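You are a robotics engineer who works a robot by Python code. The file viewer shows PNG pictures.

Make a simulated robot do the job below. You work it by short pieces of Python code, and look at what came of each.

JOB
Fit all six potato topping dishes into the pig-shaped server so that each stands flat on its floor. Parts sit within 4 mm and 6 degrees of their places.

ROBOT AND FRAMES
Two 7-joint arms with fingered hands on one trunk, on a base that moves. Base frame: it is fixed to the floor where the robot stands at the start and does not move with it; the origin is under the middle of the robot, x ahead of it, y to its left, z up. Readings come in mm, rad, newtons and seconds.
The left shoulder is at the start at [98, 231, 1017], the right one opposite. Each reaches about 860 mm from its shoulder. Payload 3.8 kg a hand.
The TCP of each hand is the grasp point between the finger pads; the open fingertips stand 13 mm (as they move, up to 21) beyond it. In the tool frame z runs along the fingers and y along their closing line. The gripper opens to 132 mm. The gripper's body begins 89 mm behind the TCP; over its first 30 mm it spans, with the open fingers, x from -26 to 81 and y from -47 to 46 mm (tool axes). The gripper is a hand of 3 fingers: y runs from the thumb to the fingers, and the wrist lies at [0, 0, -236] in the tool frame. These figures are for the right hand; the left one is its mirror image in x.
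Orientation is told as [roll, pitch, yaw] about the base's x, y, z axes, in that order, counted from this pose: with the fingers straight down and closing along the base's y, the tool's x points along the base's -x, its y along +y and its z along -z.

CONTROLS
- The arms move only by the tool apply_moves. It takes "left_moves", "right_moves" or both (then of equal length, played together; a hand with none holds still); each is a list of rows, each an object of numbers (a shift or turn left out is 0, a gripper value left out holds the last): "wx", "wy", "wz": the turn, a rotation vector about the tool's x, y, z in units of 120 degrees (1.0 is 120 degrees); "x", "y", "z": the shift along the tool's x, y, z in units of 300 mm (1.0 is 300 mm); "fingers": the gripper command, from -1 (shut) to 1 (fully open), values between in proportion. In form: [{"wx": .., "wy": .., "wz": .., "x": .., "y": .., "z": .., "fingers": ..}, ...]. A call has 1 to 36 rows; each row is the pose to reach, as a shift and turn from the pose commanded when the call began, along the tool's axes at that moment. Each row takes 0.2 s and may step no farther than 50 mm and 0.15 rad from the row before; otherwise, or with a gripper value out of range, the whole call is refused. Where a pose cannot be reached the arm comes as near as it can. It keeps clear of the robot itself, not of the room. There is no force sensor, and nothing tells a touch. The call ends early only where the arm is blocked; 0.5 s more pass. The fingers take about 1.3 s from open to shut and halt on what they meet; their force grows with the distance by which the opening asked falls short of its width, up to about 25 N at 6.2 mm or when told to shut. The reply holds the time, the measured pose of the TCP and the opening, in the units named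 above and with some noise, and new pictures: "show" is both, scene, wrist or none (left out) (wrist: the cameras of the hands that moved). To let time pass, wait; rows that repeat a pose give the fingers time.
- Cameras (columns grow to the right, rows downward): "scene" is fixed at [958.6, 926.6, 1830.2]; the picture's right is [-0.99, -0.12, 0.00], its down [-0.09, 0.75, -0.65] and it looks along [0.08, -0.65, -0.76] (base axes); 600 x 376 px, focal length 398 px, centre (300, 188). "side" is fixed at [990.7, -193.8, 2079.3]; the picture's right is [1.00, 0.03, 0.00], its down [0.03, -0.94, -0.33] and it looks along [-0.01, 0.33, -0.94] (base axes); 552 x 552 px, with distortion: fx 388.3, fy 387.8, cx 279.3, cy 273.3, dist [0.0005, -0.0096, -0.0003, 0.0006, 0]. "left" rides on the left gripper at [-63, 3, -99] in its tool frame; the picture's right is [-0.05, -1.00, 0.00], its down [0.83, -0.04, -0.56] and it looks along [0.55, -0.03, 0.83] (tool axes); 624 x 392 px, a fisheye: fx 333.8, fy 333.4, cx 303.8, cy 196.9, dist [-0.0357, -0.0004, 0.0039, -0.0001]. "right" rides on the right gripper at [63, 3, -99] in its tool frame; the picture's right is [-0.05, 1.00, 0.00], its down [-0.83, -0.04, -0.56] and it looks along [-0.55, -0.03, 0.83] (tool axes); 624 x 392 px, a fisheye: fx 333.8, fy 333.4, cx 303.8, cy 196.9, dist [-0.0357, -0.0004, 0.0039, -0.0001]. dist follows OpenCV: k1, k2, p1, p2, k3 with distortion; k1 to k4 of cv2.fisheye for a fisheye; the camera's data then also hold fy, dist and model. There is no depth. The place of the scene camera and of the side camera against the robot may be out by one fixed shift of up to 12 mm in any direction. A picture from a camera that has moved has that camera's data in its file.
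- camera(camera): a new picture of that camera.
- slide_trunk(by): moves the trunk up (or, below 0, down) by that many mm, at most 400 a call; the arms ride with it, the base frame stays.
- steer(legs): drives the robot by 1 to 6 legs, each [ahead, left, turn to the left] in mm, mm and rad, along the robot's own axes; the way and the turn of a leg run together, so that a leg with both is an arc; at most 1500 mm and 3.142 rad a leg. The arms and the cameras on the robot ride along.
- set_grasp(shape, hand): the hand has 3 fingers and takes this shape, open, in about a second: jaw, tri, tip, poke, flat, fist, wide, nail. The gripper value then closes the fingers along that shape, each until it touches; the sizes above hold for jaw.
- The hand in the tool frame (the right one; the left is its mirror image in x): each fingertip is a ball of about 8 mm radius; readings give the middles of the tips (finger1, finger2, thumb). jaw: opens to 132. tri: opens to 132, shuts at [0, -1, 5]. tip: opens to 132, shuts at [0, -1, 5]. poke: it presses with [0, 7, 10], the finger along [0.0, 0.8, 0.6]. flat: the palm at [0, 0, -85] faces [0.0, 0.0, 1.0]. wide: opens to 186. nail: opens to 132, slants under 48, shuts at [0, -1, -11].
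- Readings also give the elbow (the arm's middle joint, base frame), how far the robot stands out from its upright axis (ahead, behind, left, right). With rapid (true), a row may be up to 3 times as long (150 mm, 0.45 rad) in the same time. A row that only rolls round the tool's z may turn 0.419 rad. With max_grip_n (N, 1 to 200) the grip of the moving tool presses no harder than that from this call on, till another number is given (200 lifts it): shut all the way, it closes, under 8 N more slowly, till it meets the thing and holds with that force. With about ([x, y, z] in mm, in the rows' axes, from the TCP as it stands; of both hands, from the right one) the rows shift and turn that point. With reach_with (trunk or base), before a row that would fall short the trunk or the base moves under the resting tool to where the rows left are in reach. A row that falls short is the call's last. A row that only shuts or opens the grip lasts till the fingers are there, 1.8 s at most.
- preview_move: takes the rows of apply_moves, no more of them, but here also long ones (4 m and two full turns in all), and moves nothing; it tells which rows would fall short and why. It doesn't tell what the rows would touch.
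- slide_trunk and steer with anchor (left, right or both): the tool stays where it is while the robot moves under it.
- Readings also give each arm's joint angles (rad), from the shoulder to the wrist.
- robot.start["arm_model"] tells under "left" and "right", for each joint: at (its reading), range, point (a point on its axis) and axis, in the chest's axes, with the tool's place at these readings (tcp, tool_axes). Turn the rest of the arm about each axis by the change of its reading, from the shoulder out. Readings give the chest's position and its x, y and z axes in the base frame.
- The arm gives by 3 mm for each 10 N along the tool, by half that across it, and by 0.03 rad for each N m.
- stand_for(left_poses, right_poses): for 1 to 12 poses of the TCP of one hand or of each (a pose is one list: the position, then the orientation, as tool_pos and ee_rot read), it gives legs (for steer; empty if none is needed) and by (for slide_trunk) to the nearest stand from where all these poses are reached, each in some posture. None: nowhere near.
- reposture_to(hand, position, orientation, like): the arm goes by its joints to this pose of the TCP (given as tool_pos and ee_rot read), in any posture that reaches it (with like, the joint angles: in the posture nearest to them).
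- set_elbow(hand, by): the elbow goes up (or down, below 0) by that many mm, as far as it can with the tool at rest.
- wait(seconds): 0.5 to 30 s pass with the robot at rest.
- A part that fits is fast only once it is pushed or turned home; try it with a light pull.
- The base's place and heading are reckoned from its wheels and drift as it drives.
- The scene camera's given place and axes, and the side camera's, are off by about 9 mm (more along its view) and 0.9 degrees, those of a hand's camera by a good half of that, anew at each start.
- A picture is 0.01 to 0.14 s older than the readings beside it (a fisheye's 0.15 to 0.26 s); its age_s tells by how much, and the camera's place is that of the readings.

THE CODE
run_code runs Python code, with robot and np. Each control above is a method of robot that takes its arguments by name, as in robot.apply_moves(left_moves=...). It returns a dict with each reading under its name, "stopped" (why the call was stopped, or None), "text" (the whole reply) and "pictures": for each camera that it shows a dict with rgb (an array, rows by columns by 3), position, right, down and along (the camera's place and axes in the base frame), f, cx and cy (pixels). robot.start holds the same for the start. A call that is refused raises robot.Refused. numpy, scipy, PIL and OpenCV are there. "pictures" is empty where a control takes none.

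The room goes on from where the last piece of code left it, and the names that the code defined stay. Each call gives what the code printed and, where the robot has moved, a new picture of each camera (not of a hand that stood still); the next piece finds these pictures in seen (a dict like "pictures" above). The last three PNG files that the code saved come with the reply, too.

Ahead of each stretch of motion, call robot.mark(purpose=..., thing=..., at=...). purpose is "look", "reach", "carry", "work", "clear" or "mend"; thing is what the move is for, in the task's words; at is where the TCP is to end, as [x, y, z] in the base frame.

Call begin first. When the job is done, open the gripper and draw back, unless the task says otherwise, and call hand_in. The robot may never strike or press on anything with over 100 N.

Request:
begin()

```text
The code runs in /workdir/runs/start0.
time_s: 0.0
left_tool_pos: [456.8, 305.8, 1082.6]
left_ee_rot: [-0.001, 0.0, -0.001]
left_gripper_width: 131.6
left_shape: jaw
left_fingertips: [[-12.1, 74.2, 5.3], [12.2, 74.1, 5.2], [0.3, -74.2, 3.4]]
left_joint angles: [2.885, 1.504, -1.667, 1.595, -1.023, 2.011, -0.819]
left_elbow: [248.0, 468.5, 1176.9]
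right_tool_pos: [422.4, -123.1, 1057.9]
right_ee_rot: [0.002, 0.0, -0.001]
right_gripper_width: 131.7
right_shape: jaw
right_fingertips: [[12.5, 73.6, 5.4], [-12.2, 74.1, 4.8], [-0.1, -75.3, 4.0]]
right_joint angles: [2.496, 1.107, -1.044, 1.758, 2.138, -2.011, -0.168]
right_elbow: [354.1, -378.0, 1154.4]
trunk travel left (down, up): [-296.0, 185.0]
robot x, y, heading: [-0.5, -0.1, 0.001]
stands out: [545.0, 290.0, 540.0, 449.0]
chest position: [55.2, 0.4, 997.9]
chest axes: [[0.8412, 0.0, -0.5408], [0.0, 1.0, 0.0], [0.5408, 0.0, 0.8412]]
at 0 s; pictures: scene, right, left, side
```

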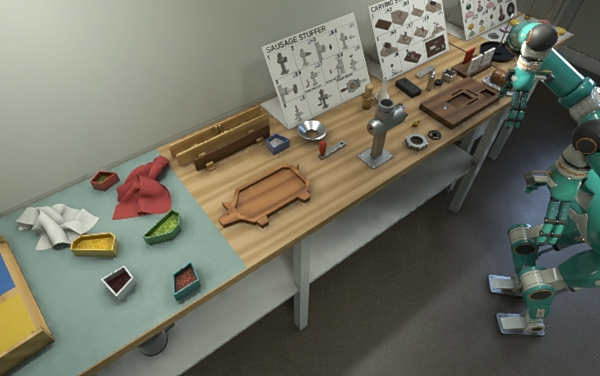

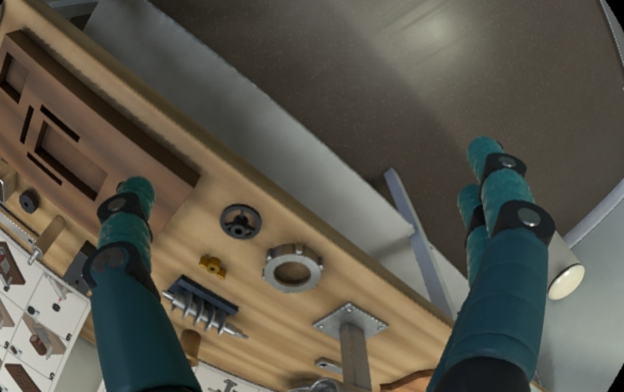

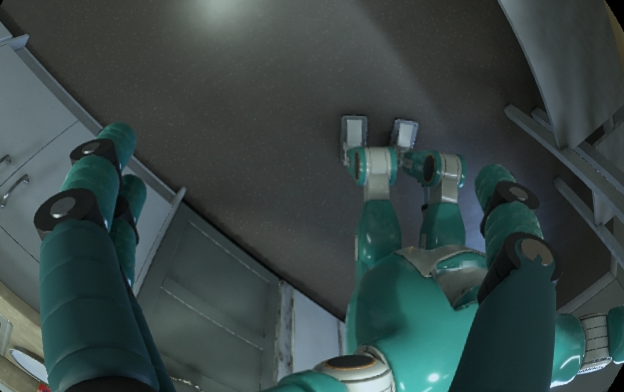

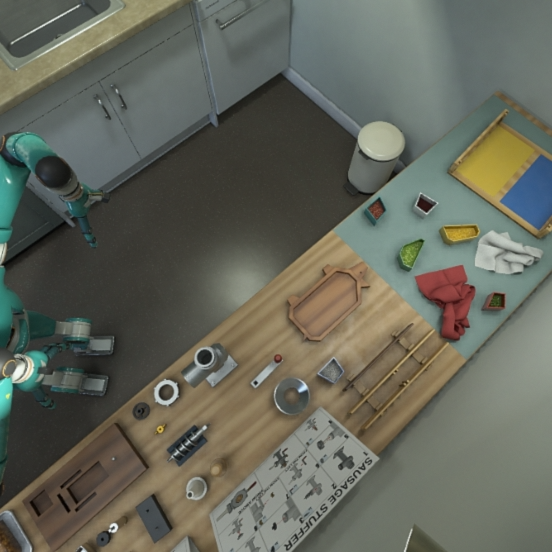

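```python
from PIL import Image
import cv2, json
st=robot.start
print(st.keys())
for k,v in st['pictures'].items():
    print(k,{a:b for a,b in v.items() if a!='rgb'})
print(st['arm_model'])
def crop(img,box,s,name):
    im=Image.fromarray(img).crop(box); im=im.resize((im.width*s,im.height*s),Image.BICUBIC); im.save(name)
crop(st['pictures']['side']['rgb'],(260,170,552,420),4,'a.png')
crop(st['pictures']['scene']['rgb'],(40,110,350,320),4,'b.png')
```

```text
dict_keys(['stopped', 'text', 'time_s', 'left_tool_pos', 'left_ee_rot', 'left_gripper_width', 'left_shape', 'left_fingertips', 'left_joint angles', 'left_elbow', 'right_tool_pos', 'right_ee_rot', 'right_gripper_width', 'right_shape', 'right_fingertips', 'right_joint angles', 'right_elbow', 'trunk travel left (down, up)', 'robot x, y, heading', 'stands out', 'chest position', 'chest axes', 'pictures', 'arm_model'])
scene {'position': array([ 958.6,  926.6, 1830.2]), 'right': array([-0.9932, -0.1164,  0.    ]), 'down': array([-0.0881,  0.7518, -0.6535]), 'along': array([ 0.0761, -0.6491, -0.7569]), 'f': 397.8, 'cx': 300.0, 'cy': 188.0, 'age_s': 0.05}
right {'position': array([ 359.1, -120.2, 1157.3]), 'right': array([0.052 , 0.9987, 0.0032]), 'down': array([ 0.8307, -0.045 ,  0.5549]), 'along': array([ 0.5543, -0.0262, -0.8319]), 'f': 333.8, 'cx': 303.8, 'cy': 196.9, 'fy': 333.4, 'dist': array([-0.0357, -0.0004,  0.0039, -0.0001]), 'model': 'fisheye', 'age_s': 0.229}
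left {'position': array([ 519.3,  310.9, 1182.6]), 'right': array([ 5.140e-02, -9.987e-01,  9.000e-04]), 'down': array([-0.831 , -0.0423,  0.5547]), 'along': array([-0.5539, -0.0294, -0.8321]), 'f': 333.8, 'cx': 303.8, 'cy': 196.9, 'fy': 333.4, 'dist': array([-0.0357, -0.0004,  0.0039, -0.0001]), 'model': 'fisheye', 'age_s': 0.225}
side {'position': array([ 990.7, -193.8, 2079.3]), 'right': array([0.9996, 0.0288, 0.    ]), 'down': array([ 0.0272, -0.9439, -0.329 ]), 'along': array([-0.0095,  0.3289, -0.9443]), 'f': 388.3, 'cx': 279.3, 'cy': 273.3, 'fy': 387.8, 'dist': array([ 0.0005, -0.0096, -0.0003,  0.0006,  0.    ]), 'model': 'radial', 'age_s': 0.041}
{'left': {'at': [2.88416, 1.50465, -1.66627, 1.59453, -1.02259, 2.00992, -0.81908], 'range': [[-1.15192, 2.96706], [-0.40143, 2.56563], [-2.56563, 2.56563], [0.03491, 2.51327], [-2.86234, 2.86234], [-2.00713, 2.00713], [-3.00197, 3.00197]], 'point': [[20.0, 173.9, 0.0], [25.2, 231.1, 38.3], [34.0, 307.4, 97.0], [64.3, 467.9, 255.5], [98.3, 432.1, 342.1], [164.4, 307.1, 486.9], [194.1, 307.1, 440.7]], 'axis': [[0.0, -0.9553, -0.2955], [-0.9671, -0.0752, 0.2432], [-0.0911, -0.7897, -0.6067], [0.94, 0.1329, -0.3142], [-0.3265, 0.6175, -0.7156], [0.5743, 0.7309, 0.3687], [-0.5407, 0.0004, 0.8412]], 'slides': [False, False, False, False, False, False, False], 'tcp': [292.2, 307.0, 288.1], 'tool_axes': [[-0.8412, -0.0005, -0.5407], [-0.0002, 1.0, -0.0006], [0.5407, -0.0004, -0.8412]]}, 'right': {'at': [2.49512, 1.10724, -1.04353, 1.75755, 2.13768, -2.0101, -0.16773], 'range': [[-1.15192, 2.96706], [-0.40143, 2.56563], [-2.56563, 2.56563], [0.03491, 2.51327], [-2.86234, 2.86234], [-2.00713, 2.00713], [-3.00197, 3.00197]], 'point': [[20.0, -173.9, 0.0], [32.3, -232.1, 35.0], [72.6, -283.0, 106.7], [165.8, -378.1, 291.3], [168.1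, -304.1, 358.1], [147.3, -123.6, 447.4], [177.1, -123.6, 401.1]], 'axis': [[0.0, -0.9553, 0.2955], [0.7982, -0.178, -0.5755], [0.4166, -0.527, 0.7408], [-0.9087, -0.2643, 0.323], [-0.1025, 0.8915, 0.4412], [0.8293, -0.1684, 0.5329], [0.5408, 0.0015, -0.8412]], 'slides': [False, False, False, False, False, False, False], 'tcp': [275.1, -123.3, 248.6], 'tool_axes': [[-0.8412, 0.0015, -0.5408], [0.0005, 1.0, 0.0021], [0.5408, 0.0015, -0.8412]]}}
at 0 s; pictures: a.png, b.png
```

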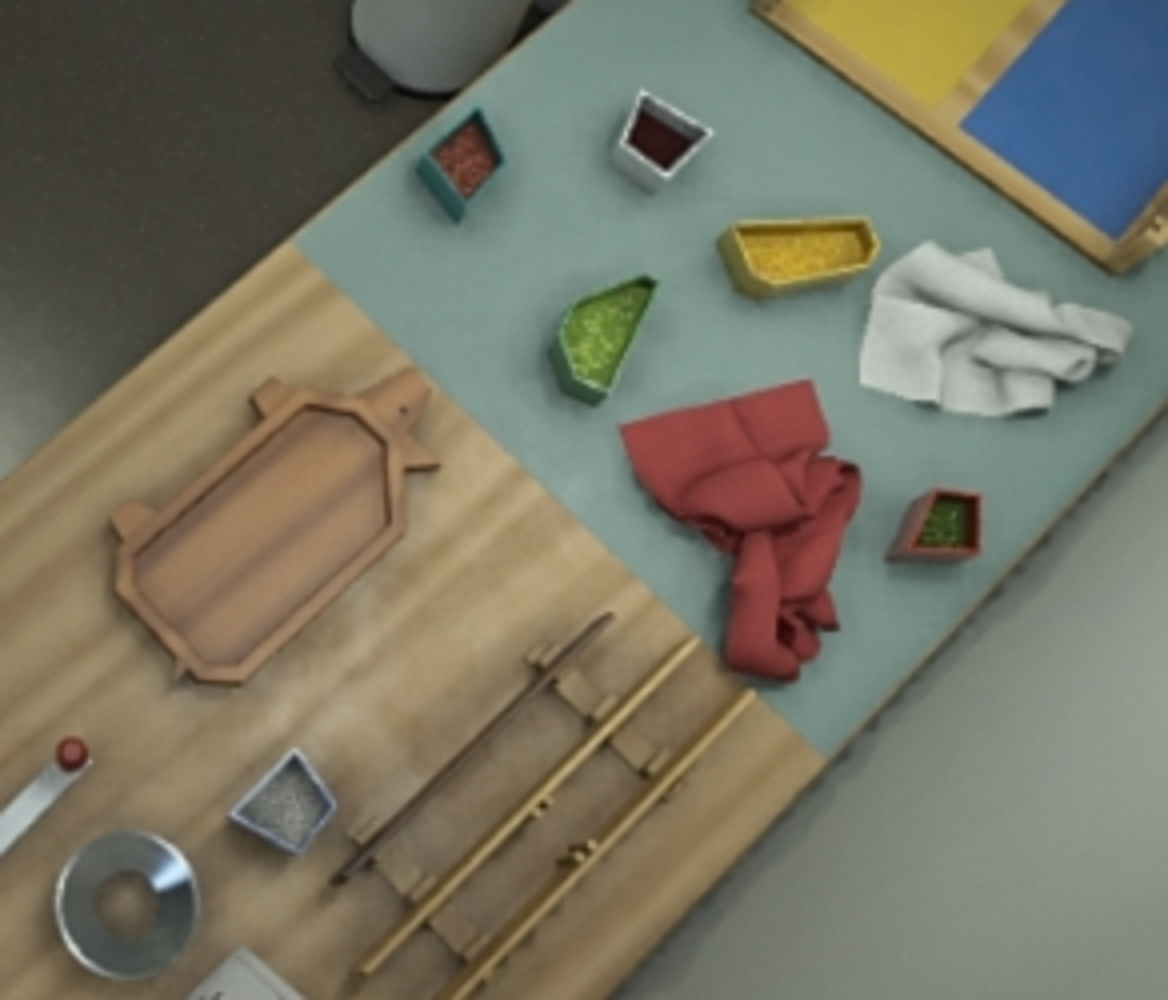

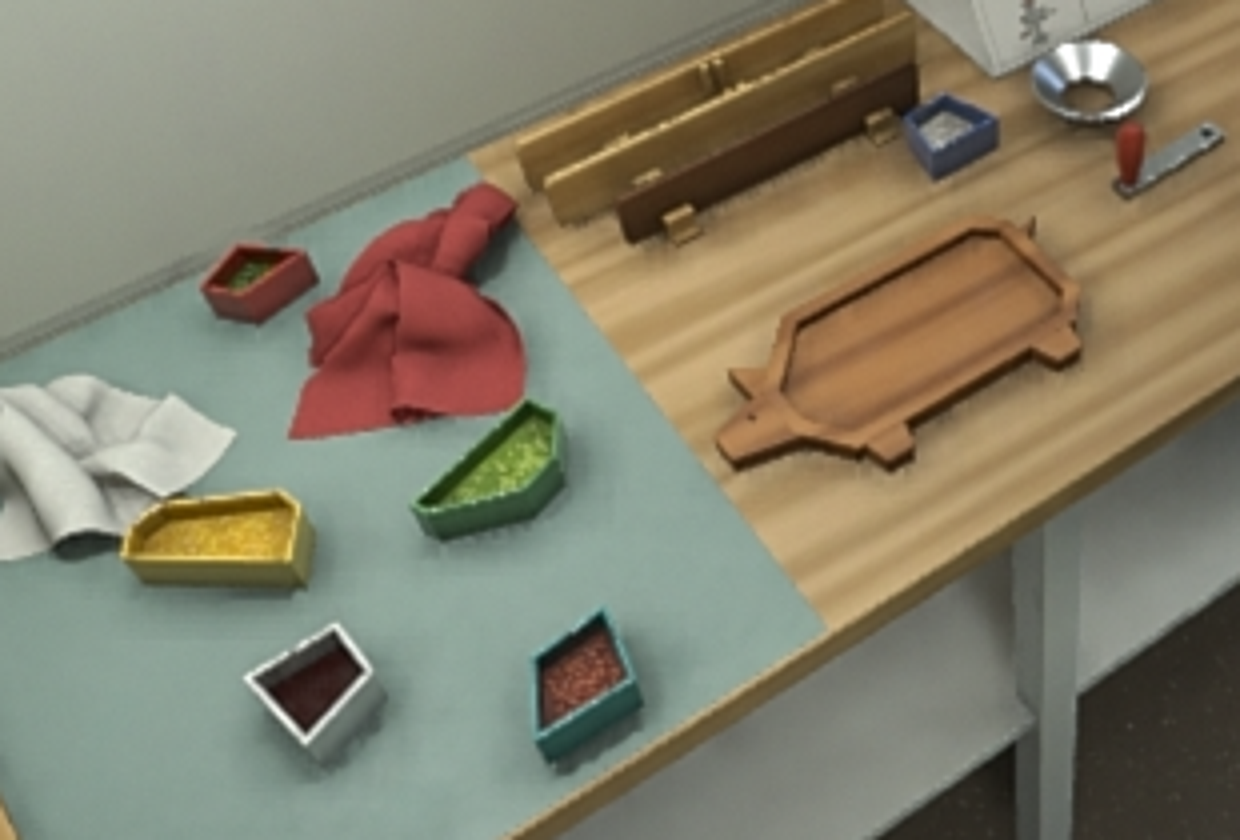

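```python
def avg(cam,n=12):
    ims=[];
    for i in range(n):
        r=robot.camera(camera=cam); p=r['pictures'][cam]; ims.append(p['rgb'].astype(float))
    p=dict(p); p['rgb']=np.clip(np.mean(ims,0)+.5,0,255).astype(np.uint8); p['flt']=np.mean(ims,0); p['std']=np.std(ims,0).mean()
    return p,r
side0,r=avg('side'); scene0,r=avg('scene')
print(side0['std'],scene0['std'],r['text'])
def zoom(img,box,s,grid=10):
    x0,y0,x1,y1=box
    sub=img[y0:y1,x0:x1]
    big=cv2.resize(sub,None,fx=s,fy=s,interpolation=cv2.INTER_CUBIC)
    return big
def save(a,n): Image.fromarray(a).save(n)
save(zoom(side0['rgb'],(350,180,520,330),7),'a.png')
save(zoom(side0['rgb'],(275,250,385,395),8),'b.png')
```

```text
0.7168353175768197 0.7494980705633403 taken
at 0 s; pictures: a.png, b.png
```

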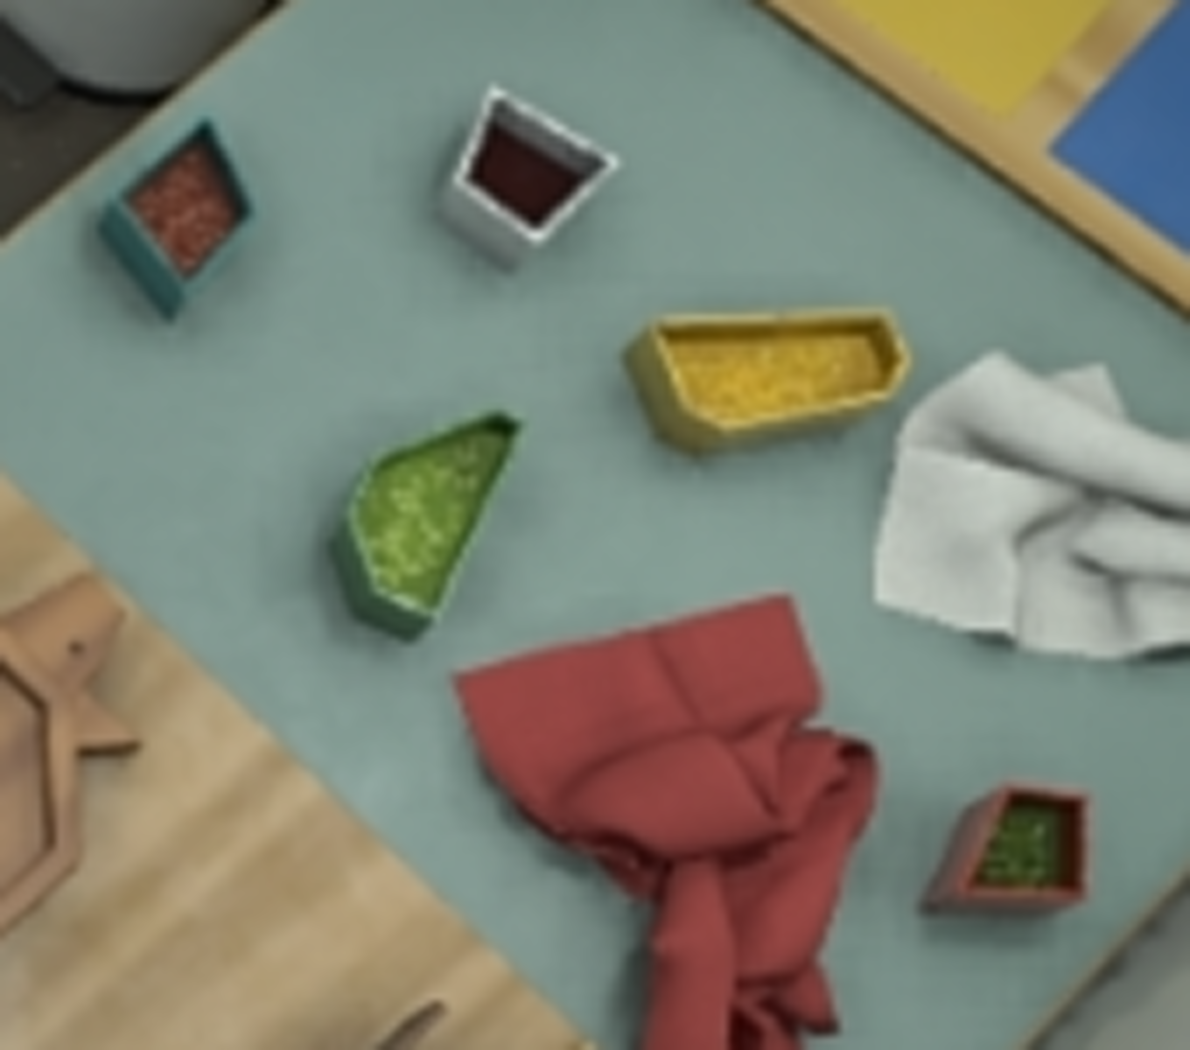

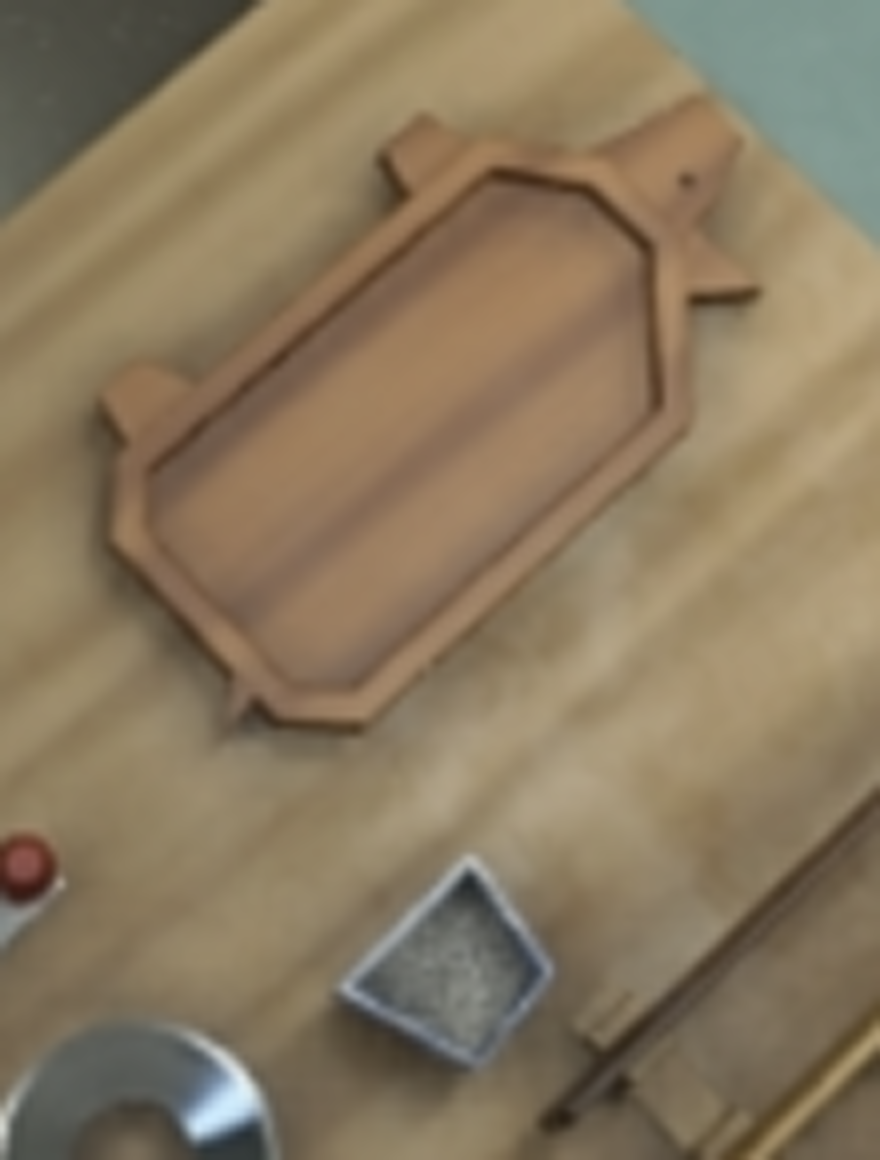

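```python
from scipy.optimize import least_squares
from scipy.spatial.transform import Rotation as Rot
def camR(p): 
    M=np.array([p['right'],p['down'],p['along']],float)
    u,s,vt=np.linalg.svd(M); return u@vt
def proj(p,P):
    P=np.atleast_2d(P).astype(float)
    q=(P-p['position'])@camR(p).T
    fx=p['f'];fy=p.get('fy',fx);m=p.get('model')
    if m=='fisheye':
        r=np.hypot(q[:,0],q[:,1]); th=np.arctan2(r,q[:,2]); k=p['dist']
        td=th*(1+k[0]*th**2+k[1]*th**4+k[2]*th**6+k[3]*th**8)
        x=q[:,0]/np.maximum(r,1e-9)*td;y=q[:,1]/np.maximum(r,1e-9)*td
    else:
        x=q[:,0]/q[:,2];y=q[:,1]/q[:,2]
        if m=='radial':
            k1,k2,p1,p2,k3=p['dist'];r2=x*x+y*y;c=1+k1*r2+k2*r2**2+k3*r2**3
            x,y=x*c+2*p1*x*y+p2*(r2+2*x*x),y*c+p1*(r2+2*y*y)+2*p2*x*y
    return np.c_[fx*x+p['cx'],fy*y+p['cy']]
def ray(p,uv):
    uv=np.atleast_2d(uv).astype(float)
    fx=p['f'];fy=p.get('fy',fx);m=p.get('model')
    x=(uv[:,0]-p['cx'])/fx;y=(uv[:,1]-p['cy'])/fy
    if m=='fisheye':
        td=np.hypot(x,y);th=td.copy();k=p['dist']
        for i in range(20): th=td/(1+k[0]*th**2+k[1]*th**4+k[2]*th**6+k[3]*th**8)
        s=np.sin(th)/np.maximum(td,1e-9); d=np.c_[x*s,y*s,np.cos(th)]
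    else:
        if m=='radial':
            k1,k2,p1,p2,k3=p['dist'];xd,yd=x.copy(),y.copy()
            for i in range(20):
                r2=x*x+y*y;c=1+k1*r2+k2*r2**2+k3*r2**3
                x,y=(xd-2*p1*x*y-p2*(r2+2*x*x))/c,(yd-p1*(r2+2*y*y)-2*p2*x*y)/c
        d=np.c_[x,y,np.ones_like(x)]
    d=d@camR(p); return d/np.linalg.norm(d,axis=1,keepdims=True)
def onz(p,uv,z):
    d=ray(p,uv);o=np.asarray(p['position'],float);t=(z-o[2])/d[:,2];return o+d*t[:,None]
def tri(obs):
    A=np.zeros((3,3));b=np.zeros(3)
    L=[]
    for p,uv in obs:
        d=ray(p,uv)[0];M=np.eye(3)-np.outer(d,d);A+=M;b+=M@p['position'];L.append((M,p['position']))
    X=np.linalg.solve(A,b);return X,[np.linalg.norm(M@(X-o)) for M,o in L]
def zc(x,y,box,s): return (box[0]+(x+.5)/s-.5,box[1]+(y+.5)/s-.5)
A=lambda x,y: zc(x,y,(350,180),7)
B=lambda x,y: zc(x,y,(275,250),8)
S=lambda x,y: zc(x,y,(40,110),4)
Sd=lambda x,y: zc(x,y,(260,170),4)
pairs={'w1':(A(493,86),S(305,752)),'w2':(A(622,160),S(244,678)),'w3':(A(537,245),S(338,622)),'w4':(A(452,178),S(374,672)),
'tableedge':(Sd(291,240),S(828,628)),'tableback':(Sd(825,760),S(468,158)),'ear':(B(762,288),S(727,370)),
'cloth':(A(453,678),S(525,405)),'cloth2':(A(792,595),S(289,437)),'b1':(B(470,853),S(936,150)),'b2':(B(337,990),S(998,120)),'pig':(B(492,168),S(857,437))}
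for k,(a,b) in pairs.items():
    X,e=tri([(side0,a),(scene0,b)]);print(k,X.round(1),np.round(e,1))
```

```text
w1 [1466.4  537.8  890.7] [4.5 4.5]
w2 [1524.5  495.2  895. ] [4.5 4.5]
w3 [1480.1  448.1  893.5] [5.8 5.8]
w4 [1440.5  482.1  896.6] [5.7 5.7]
tableedge [1162.8  396.5  861.4] [5.6 5.6]
tableback [1574.6  -32.4  851.3] [7.9 7.9]
ear [1280.9  193.2  874.7] [7.1 7.1]
cloth [1432.2  234.1  860.4] [6. 6.]
cloth2 [1600.   282.6  857.5] [6.5 6.5]
b1 [1154.9  -40.9  901. ] [7. 7.]
b2 [1107.3  -91.6  894.3] [8.6 8.6]
pig [1171.3  242.3  872.4] [5.8 5.8]
at 0 s; pictures: none, as the robot has not moved
```

```python
def ortho(p,c,z,half,s,ang=0,img=None):
    # top-down view centred c; image right = direction ang, up = ang+90; s px per mm
    hx,hy=half if hasattr(half,'__len__') else (half,half)
    nx=int(2*hx*s);ny=int(2*hy*s)
    u,v=np.meshgrid((np.arange(nx)-nx/2)/s,-(np.arange(ny)-ny/2)/s)
    ca,sa=np.cos(ang),np.sin(ang)
    P=np.c_[(c[0]+u*ca-v*sa).ravel(),(c[1]+u*sa+v*ca).ravel(),np.full(u.size,z)]
    uv=proj(p,P).astype(np.float32)
    im=p['rgb'] if img is None else img
    return cv2.remap(im,uv[:,0].reshape(ny,nx),uv[:,1].reshape(ny,nx),cv2.INTER_CUBIC)
pix={'teal':[A(207,118),A(256,208),A(186,292),A(115,198)],
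'white':[A(492,85),A(624,160),A(538,246),A(451,178)],
'yellow':[A(652,316),A(890,310),A(912,354),A(895,394),A(724,434),A(688,410)],
'green':[A(498,410),A(523,423),A(432,622),A(377,592),A(346,515),A(372,465)],
'red':[A(1003,783),A(1091,793),A(1087,900),A(958,895)],
'blue':[B(470,852),B(557,968),B(476,1072),B(335,990)]}
poly0={k:onz(side0,v,895)[:,:2] for k,v in pix.items()}
tray0=onz(side0,[B(493,168),B(590,185),B(655,245),B(663,405),B(352,692),B(280,688),B(147,530),B(148,470)],874)[:,:2]
def desc(P):
    n=len(P);E=np.roll(P,-1,0)-P;L=np.linalg.norm(E,axis=1);a=np.arctan2(E[:,1],E[:,0])
    ang=180-np.abs(np.degrees((a-np.roll(a,1)+np.pi)%(2*np.pi)-np.pi))
    area=0.5*np.sum(P[:,0]*np.roll(P[:,1],-1)-P[:,1]*np.roll(P[:,0],-1))
    return 'c',P.mean(0).round(0),'L',L.round(1),'ang',ang.round(0),'area',round(area)
for k,P in poly0.items(): print(k,*desc(P))
print('tray',*desc(tray0)); print(tray0)
ims=[]
for k,P in poly0.items():
    ims.append(np.vstack([ortho(side0,P.mean(0),895,80,2.5),ortho(scene0,P.mean(0),895,80,2.5)]))
save(np.hstack(ims[:3]),'a.png');save(np.hstack(ims[3:]),'b.png')
save(ortho(side0,(1100,200),858,(900,700),0.7),'c.png')
```

```text
teal c [1306.  463.] L [53.9 59.4 59.7 66.2] ang [ 69. 119.  71. 102.] area -3337
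white c [1472.  488.] L [73.4 67.7 53.4 58.5] ang [ 82.  80.  91. 108.] area -3931
yellow c [1590.  382.] L [115.4  24.4  24.1  87.3  19.8  50.7] ang [ 80. 104. 135. 133. 127. 141.] area -5981
green c [1408.  307.] L [ 13.  114.5  28.2  40.1  29.5  69.1] ang [124.  93.  87. 137. 135. 145.] area -4730
red c [1669.  149.] L [39.4 51.2 57.5 60.1] ang [113.  84. 100.  63.] area -2540
blue c [1144.  -84.] L [52.2 49.  58.7 72.7] ang [ 82. 104. 101.  74.] area -3292
tray c [1134.  133.] L [ 40.2  36.1  67.6 172.9  28.   80.9  24.4 192.2] ang [128. 145. 135. 133. 135. 132. 139. 133.] area -25976
[[1165.63891198  240.93268836]
 [1205.33293508  234.6418693 ]
 [1231.07973337  209.38209001]
 [1231.82139595  141.742059  ]
 [1106.64340094   22.50810388]
 [1078.65237592   23.2609106 ]
 [1025.85262565   84.55972387]
 [1025.83188209  108.98295206]]
at 0 s; pictures: a.png, b.png, c.png
```

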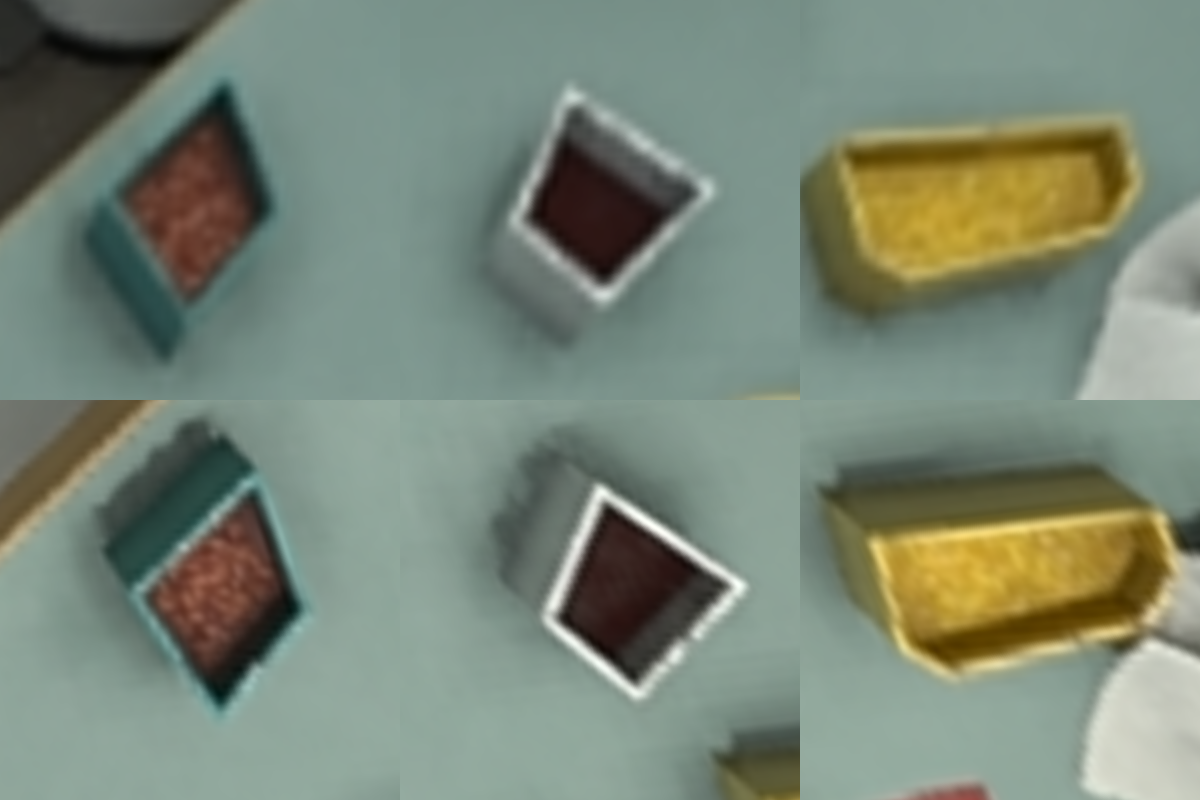

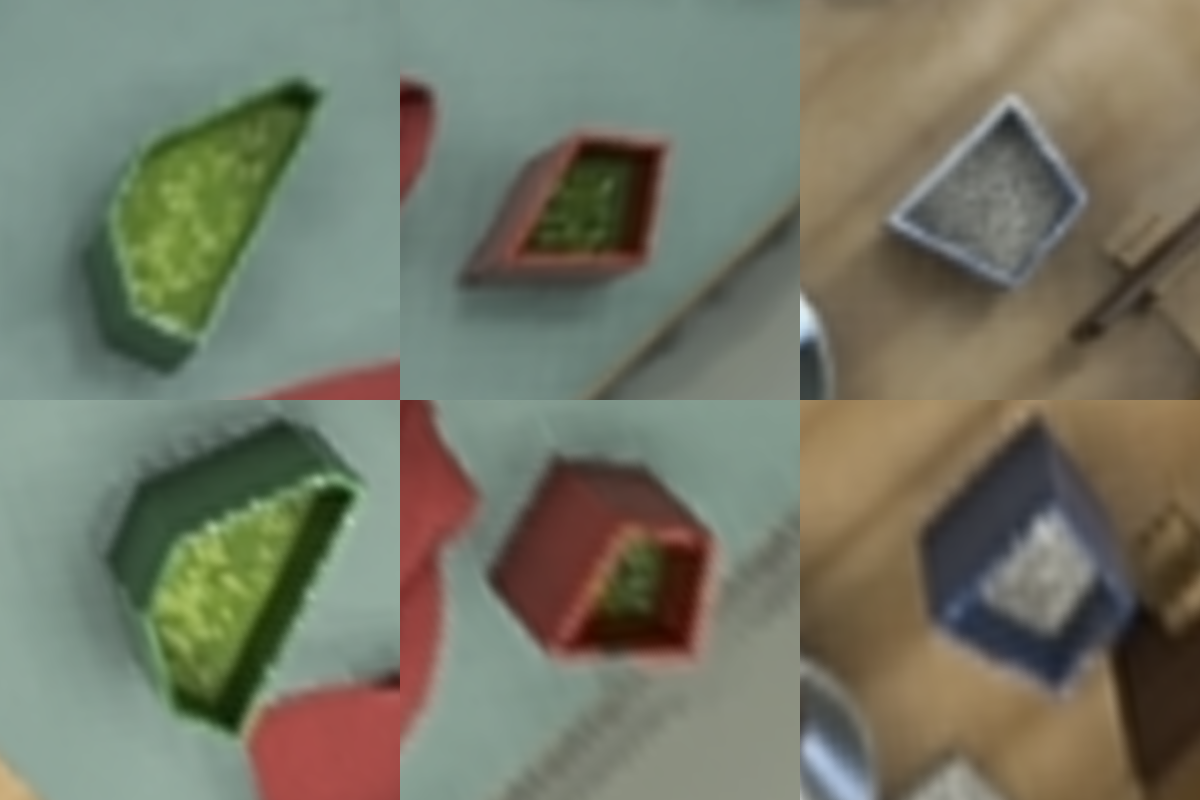

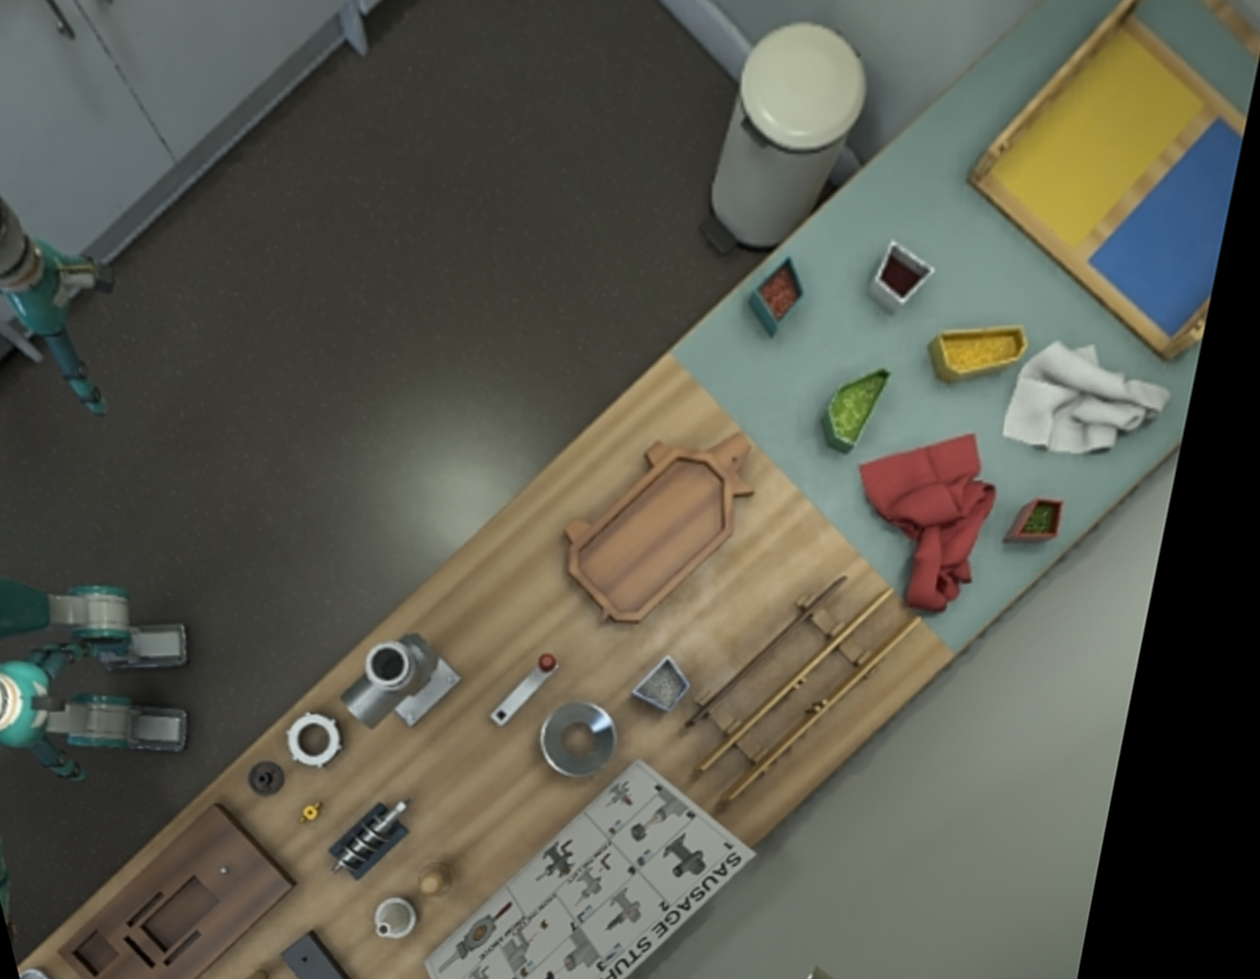

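```python
import itertools, time
def ccw(P):
    a=np.sum(P[:,0]*np.roll(P[:,1],-1)-P[:,1]*np.roll(P[:,0],-1)); return P if a>0 else P[::-1].copy()
def R2(a): return np.array([[np.cos(a),-np.sin(a)],[np.sin(a),np.cos(a)]])
def normals(P):
    E=np.roll(P,-1,0)-P;N=np.c_[E[:,1],-E[:,0]];return N/np.linalg.norm(N,axis=1,keepdims=True)
def sep(P,Q):
    N=normals(P);a=((Q@N.T).min(0)-(P*N).sum(1)).max()
    N=normals(Q);b=((P@N.T).min(0)-(Q*N).sum(1)).max()
    return max(a,b)
def procr(P,Q):
    a=P-P.mean(0);b=Q-Q.mean(0)
    th=np.arctan2((a[:,0]*b[:,1]-a[:,1]*b[:,0]).sum(),(a*b).sum())
    return th,Q.mean(0)-R2(th)@P.mean(0)
poly={k:ccw(v) for k,v in poly0.items()}
tr=ccw(tray0)
# tray frame: x to head
e1=tray0[0]-tray0[7];e2=tray0[3]-tray0[4];ta=np.arctan2(*(e1+e2)[::-1]);tc=tr.mean(0)
T=(tr-tc)@R2(ta)
print(np.degrees(ta),T.round(1))
for k,P in poly.items(): print(k,*desc(P))
```

```text
43.46838877986074 [[ -95.1   56.7]
 [-111.9   39. ]
 [-115.7  -41.8]
 [ -95.9  -61.7]
 [  76.9  -61.2]
 [ 122.9  -11.6]
 [ 121.6   24.4]
 [  97.1   56.3]]
teal c [1306.  463.] L [59.7 59.4 53.9 66.2] ang [102.  71. 119.  69.] area 3337
white c [1472.  488.] L [53.4 67.7 73.4 58.5] ang [108.  91.  80.  82.] area 3931
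yellow c [1590.  382.] L [ 19.8  87.3  24.1  24.4 115.4  50.7] ang [141. 127. 133. 135. 104.  80.] area 5981
green c [1408.  307.] L [ 29.5  40.1  28.2 114.5  13.   69.1] ang [145. 135. 137.  87.  93. 124.] area 4730
red c [1669.  149.] L [57.5 51.2 39.4 60.1] ang [ 63. 100.  84. 113.] area 2540
blue c [1144.  -84.] L [58.7 49.  52.2 72.7] ang [ 74. 101. 104.  82.] area 3292
at 0 s; pictures: none, as the robot has not moved
```

```python
loc={k:P-P.mean(0) for k,P in poly.items()}
def place(k,x): return loc[k]@R2(x[2]).T+x[:2]
NT=normals(T);dT=(T*NT).sum(1)
names=list(loc)
def resid(X,g=2.0):
    Ps=[place(k,X[3*i:3*i+3]) for i,k in enumerate(names)]
    r=[]
    for P in Ps: r+=list(np.maximum(0,(P@NT.T).max(0)-dT+g/2))
    for i in range(6):
        for j in range(i): r.append(max(0,g-sep(Ps[i],Ps[j])))
    return np.array(r)
def edge_place(k,e,ang,x,y):
    P=loc[k];E=P[(e+1)%len(P)]-P[e];th=ang-np.arctan2(E[1],E[0]);m=R2(th)@((P[e]+P[(e+1)%len(P)])/2)
    return np.r_[np.array([x,y])-m,th]
xy=edge_place('yellow',1,-np.pi/2,-112,0); xg=edge_place('green',0,np.pi/2,121,6)
print(place('yellow',xy).round(0),place('green',xg).round(0))
quads=['teal','white','red','blue']
res=[]
t0=time.time()
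Y=place('yellow',xy);G=place('green',xg)
for perm in itertools.permutations(quads):
    for es in itertools.product(range(4),repeat=4):
        Ls=[np.linalg.norm(loc[k][(e+1)%4]-loc[k][e]) for k,e in zip(perm,es)]
        # bottom (y=-60): perm0, perm1 ; top: perm2, perm3
        b0=Y[Y[:,1]<-50][:,0].max();b1=G[G[:,1]<-50][:,0].min();t0_=Y[Y[:,1]>50][:,0].max();t1=G[G[:,1]>50][:,0].min()
        gb=(b1-b0-Ls[0]-Ls[1])/3;gt=(t1-t0_-Ls[2]-Ls[3])/3
        d={perm[0]:edge_place(perm[0],es[0],0,b0+gb+Ls[0]/2,-60),perm[1]:edge_place(perm[1],es[1],0,b1-gb-Ls[1]/2,-60),
           perm[2]:edge_place(perm[2],es[2],np.pi,t0_+gt+Ls[2]/2,55.5),perm[3]:edge_place(perm[3],es[3],np.pi,t1-gt-Ls[3]/2,55.5),'yellow':xy,'green':xg}
        X=np.concatenate([d[k] for k in names]);res.append(((resid(X)**2).sum(),perm,es,X))
res.sort(key=lambda a:a[0])
out=[]
for c,perm,es,X in res[:25]:
    s=least_squares(resid,X,x_scale=np.tile([1,1,.03],6),max_nfev=30);out.append((2*s.cost,perm,es,s.x,c))
out.sort(key=lambda a:a[0])
for o in out[:8]:print(round(o[0],1),o[1],o[2],round(o[4]))
COL={'teal':(0,150,150),'white':(170,170,170),'yellow':(220,190,0),'green':(0,170,0),'red':(220,30,30),'blue':(40,60,220)}
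def drawsol(X,s=2.2):
    im=np.full((330,620,3),255,np.uint8);f=lambda P:np.int32(np.c_[310+P[:,0]*s,165-P[:,1]*s])
    cv2.polylines(im,[f(T)],True,(0,0,0),1)
    for i,k in enumerate(names):cv2.polylines(im,[f(place(k,X[3*i:3*i+3]))],True,COL[k],2)
    return im
save(np.vstack([np.hstack([drawsol(out[0][3]),drawsol(out[1][3])]),np.hstack([drawsol(out[2][3]),drawsol(out[3][3])])]),'a.png')
```

```text
[[ -96.   56.]
 [-112.   44.]
 [-112.  -44.]
 [ -94.  -60.]
 [ -70.  -59.]
 [ -46.   54.]] [[121.  -9.]
 [121.  21.]
 [ 92.  49.]
 [ 64.  50.]
 [ 68. -65.]
 [ 81. -65.]]
Traceback (most recent call last):
  File "code6", line 26, in <module>
    b0=Y[Y[:,1]<-50][:,0].max();b1=G[G[:,1]<-50][:,0].min();t0_=Y[Y[:,1]>50][:,0].max();t1=G[G[:,1]>50][:,0].min()
                                                                                           ~~~~~~~~~~~~~~~~~~~~~^^
ValueError: zero-size array to reduction operation minimum which has no identity
at 0 s; pictures: none, as the robot has not moved
```

```python
xg=edge_place('green',0,np.pi/2-0.06,121,8)
Y=place('yellow',xy);G=place('green',xg);print(G.round(0))
res=[]
b0=Y[4,0];t0_=Y[5,0];b1=G[4,0];t1=G[3,0]
for perm in itertools.permutations(quads):
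    for es in itertools.product(range(4),repeat=4):
        Ls=[np.linalg.norm(loc[k][(e+1)%4]-loc[k][e]) for k,e in zip(perm,es)]
        gb=(b1-b0-Ls[0]-Ls[1])/3;gt=(t1-t0_-Ls[2]-Ls[3])/3
        d={perm[0]:edge_place(perm[0],es[0],0,b0+gb+Ls[0]/2,-60),perm[1]:edge_place(perm[1],es[1],0,b1-gb-Ls[1]/2,-60),
           perm[2]:edge_place(perm[2],es[2],np.pi,t0_+gt+Ls[2]/2,55.5),perm[3]:edge_place(perm[3],es[3],np.pi,t1-gt-Ls[3]/2,55.5),'yellow':xy,'green':xg}
        X=np.concatenate([d[k] for k in names]);res.append(((resid(X)**2).sum(),perm,es,X))
res.sort(key=lambda a:a[0])
out=[]
for c,perm,es,X in res[:40]:
    s=least_squares(resid,X,x_scale=np.tile([1,1,.03],6),max_nfev=30);out.append((2*s.cost,perm,es,s.x,c))
out.sort(key=lambda a:a[0])
for o in out[:8]:print(round(o[0],1),o[1],o[2],round(o[4]))
COL={'teal':(0,150,150),'white':(170,170,170),'yellow':(220,190,0),'green':(0,170,0),'red':(220,30,30),'blue':(40,60,220)}
def drawsol(X,s=2.2):
    im=np.full((330,620,3),255,np.uint8);f=lambda P:np.int32(np.c_[310+P[:,0]*s,165-P[:,1]*s])
    cv2.polylines(im,[f(T)],True,(0,0,0),1)
    for i,k in enumerate(names):cv2.polylines(im,[f(place(k,X[3*i:3*i+3]))],True,COL[k],2)
    return im
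save(np.vstack([np.hstack([drawsol(out[0][3]),drawsol(out[1][3])]),np.hstack([drawsol(out[2][3]),drawsol(out[3][3])])]),'a.png')
```

```text
[[120.  -7.]
 [122.  23.]
 [ 95.  53.]
 [ 67.  55.]
 [ 64. -59.]
 [ 77. -61.]]
21.7 ('blue', 'white', 'teal', 'red') (3, 0, 3, 2) 53
38.2 ('blue', 'white', 'teal', 'red') (3, 0, 1, 2) 226
38.9 ('white', 'teal', 'red', 'blue') (2, 0, 0, 1) 221
50.1 ('blue', 'white', 'red', 'teal') (3, 0, 2, 3) 177
52.2 ('red', 'teal', 'white', 'blue') (2, 3, 0, 3) 206
55.9 ('teal', 'white', 'red', 'blue') (3, 2, 0, 1) 241
57.3 ('white', 'blue', 'red', 'teal') (2, 1, 0, 1) 171
57.4 ('teal', 'white', 'red', 'blue') (3, 2, 2, 1) 165
at 0 s; pictures: a.png
```

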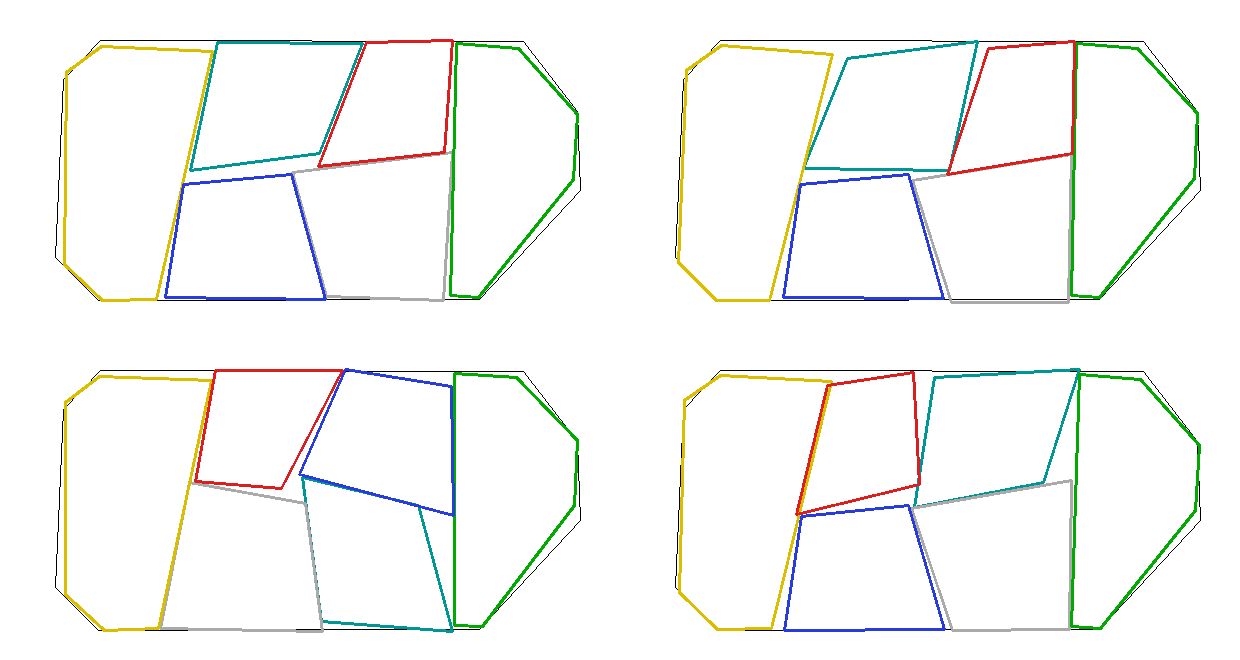

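```python
SOL0=out[0][3].copy()
ef=onz(side0,[(333,230),(498,92),(160,378),(40,478)],858)[:,:2];print(ef)
O=ef[0];ua=np.arctan2(*(ef[1]-ef[3])[::-1]);U=np.array([np.cos(ua),np.sin(ua)]);V=np.array([U[1],-U[0]]);print(np.degrees(ua))
uv_=lambda P:np.c_[(np.atleast_2d(P)[:,:2]-O)@U,(np.atleast_2d(P)[:,:2]-O)@V].round(0)
print('edge',uv_(ef))
print('feet',onz(side0,[(113,338),(113,352),(107,377),(107,394)],10).round(0))
print('cab',uv_(onz(side0,[(110,195),(215,122),(288,76)],0)))
print('wall',uv_(onz(side0,[(288,76),(350,130),(405,168)],0)))
print('bin base',uv_(onz(side0,[(350,190),(368,193),(386,185),(348,175)],0)))
for z in (300,400,500): print('bin top',z,uv_(onz(side0,[(381,141),(358,141)],z)))
print('counter',uv_(onz(side0,[(0,112),(180,8)],900)))
print('leg',uv_(onz(scene0,[(301,330),(454,212)],0)))
X,e=tri([(side0,(205,357)),(scene0,(385,104))]);print('grinder top',X,e,uv_(X))
for k,P in poly.items():print(k,uv_(P.mean(0)))
print('tray',uv_(tc),'robot',uv_(np.zeros(2)))
save(zoom(scene0['rgb'],(250,0,600,376),3),'a.png')
save(zoom(side0['rgb'],(0,40,420,440),3),'b.png')
```

```text
[[1159.79630864  395.90527402]
 [1827.2140264  1022.30111518]
 [ 624.78373576 -117.02254687]
 [ 319.91130691 -401.07433244]]
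43.35964091071504
edge [[    0.     0.]
 [  915.     3.]
 [ -741.     6.]
 [-1158.     3.]]
feet [[  93.  135.   10.]
 [ 105.   61.   10.]
 [  96.  -67.   10.]
 [ 110. -151.   10.]]
cab [[ -481. -1294.]
 [  339. -1295.]
 [  958. -1265.]]
wall [[  958. -1265.]
 [  955.  -660.]
 [ 1007.  -227.]]
bin base [[ 638. -344.]
 [ 705. -256.]
 [ 828. -222.]
 [ 704. -428.]]
bin top 300 [[ 816. -354.]
 [ 722. -438.]]
bin top 400 [[ 741. -317.]
 [ 651. -396.]]
bin top 500 [[ 665. -279.]
 [ 581. -354.]]
counter [[ -613. -1180.]
 [  224. -1164.]]
leg [[ -209.    42.]
 [-1330.    65.]]
grinder top [ 808.57548325  -77.01505938 1085.84928936] [np.float64(8.515914497024212), np.float64(8.515914497023877)] [[-580.  103.]]
teal [[153.  52.]]
white [[290. 147.]]
yellow [[303. 305.]]
green [[119. 235.]]
red [[201. 529.]]
blue [[-341.  338.]]
tray [[-199.  173.]] robot [[-1115.  -508.]]
at 0 s; pictures: a.png, b.png
```

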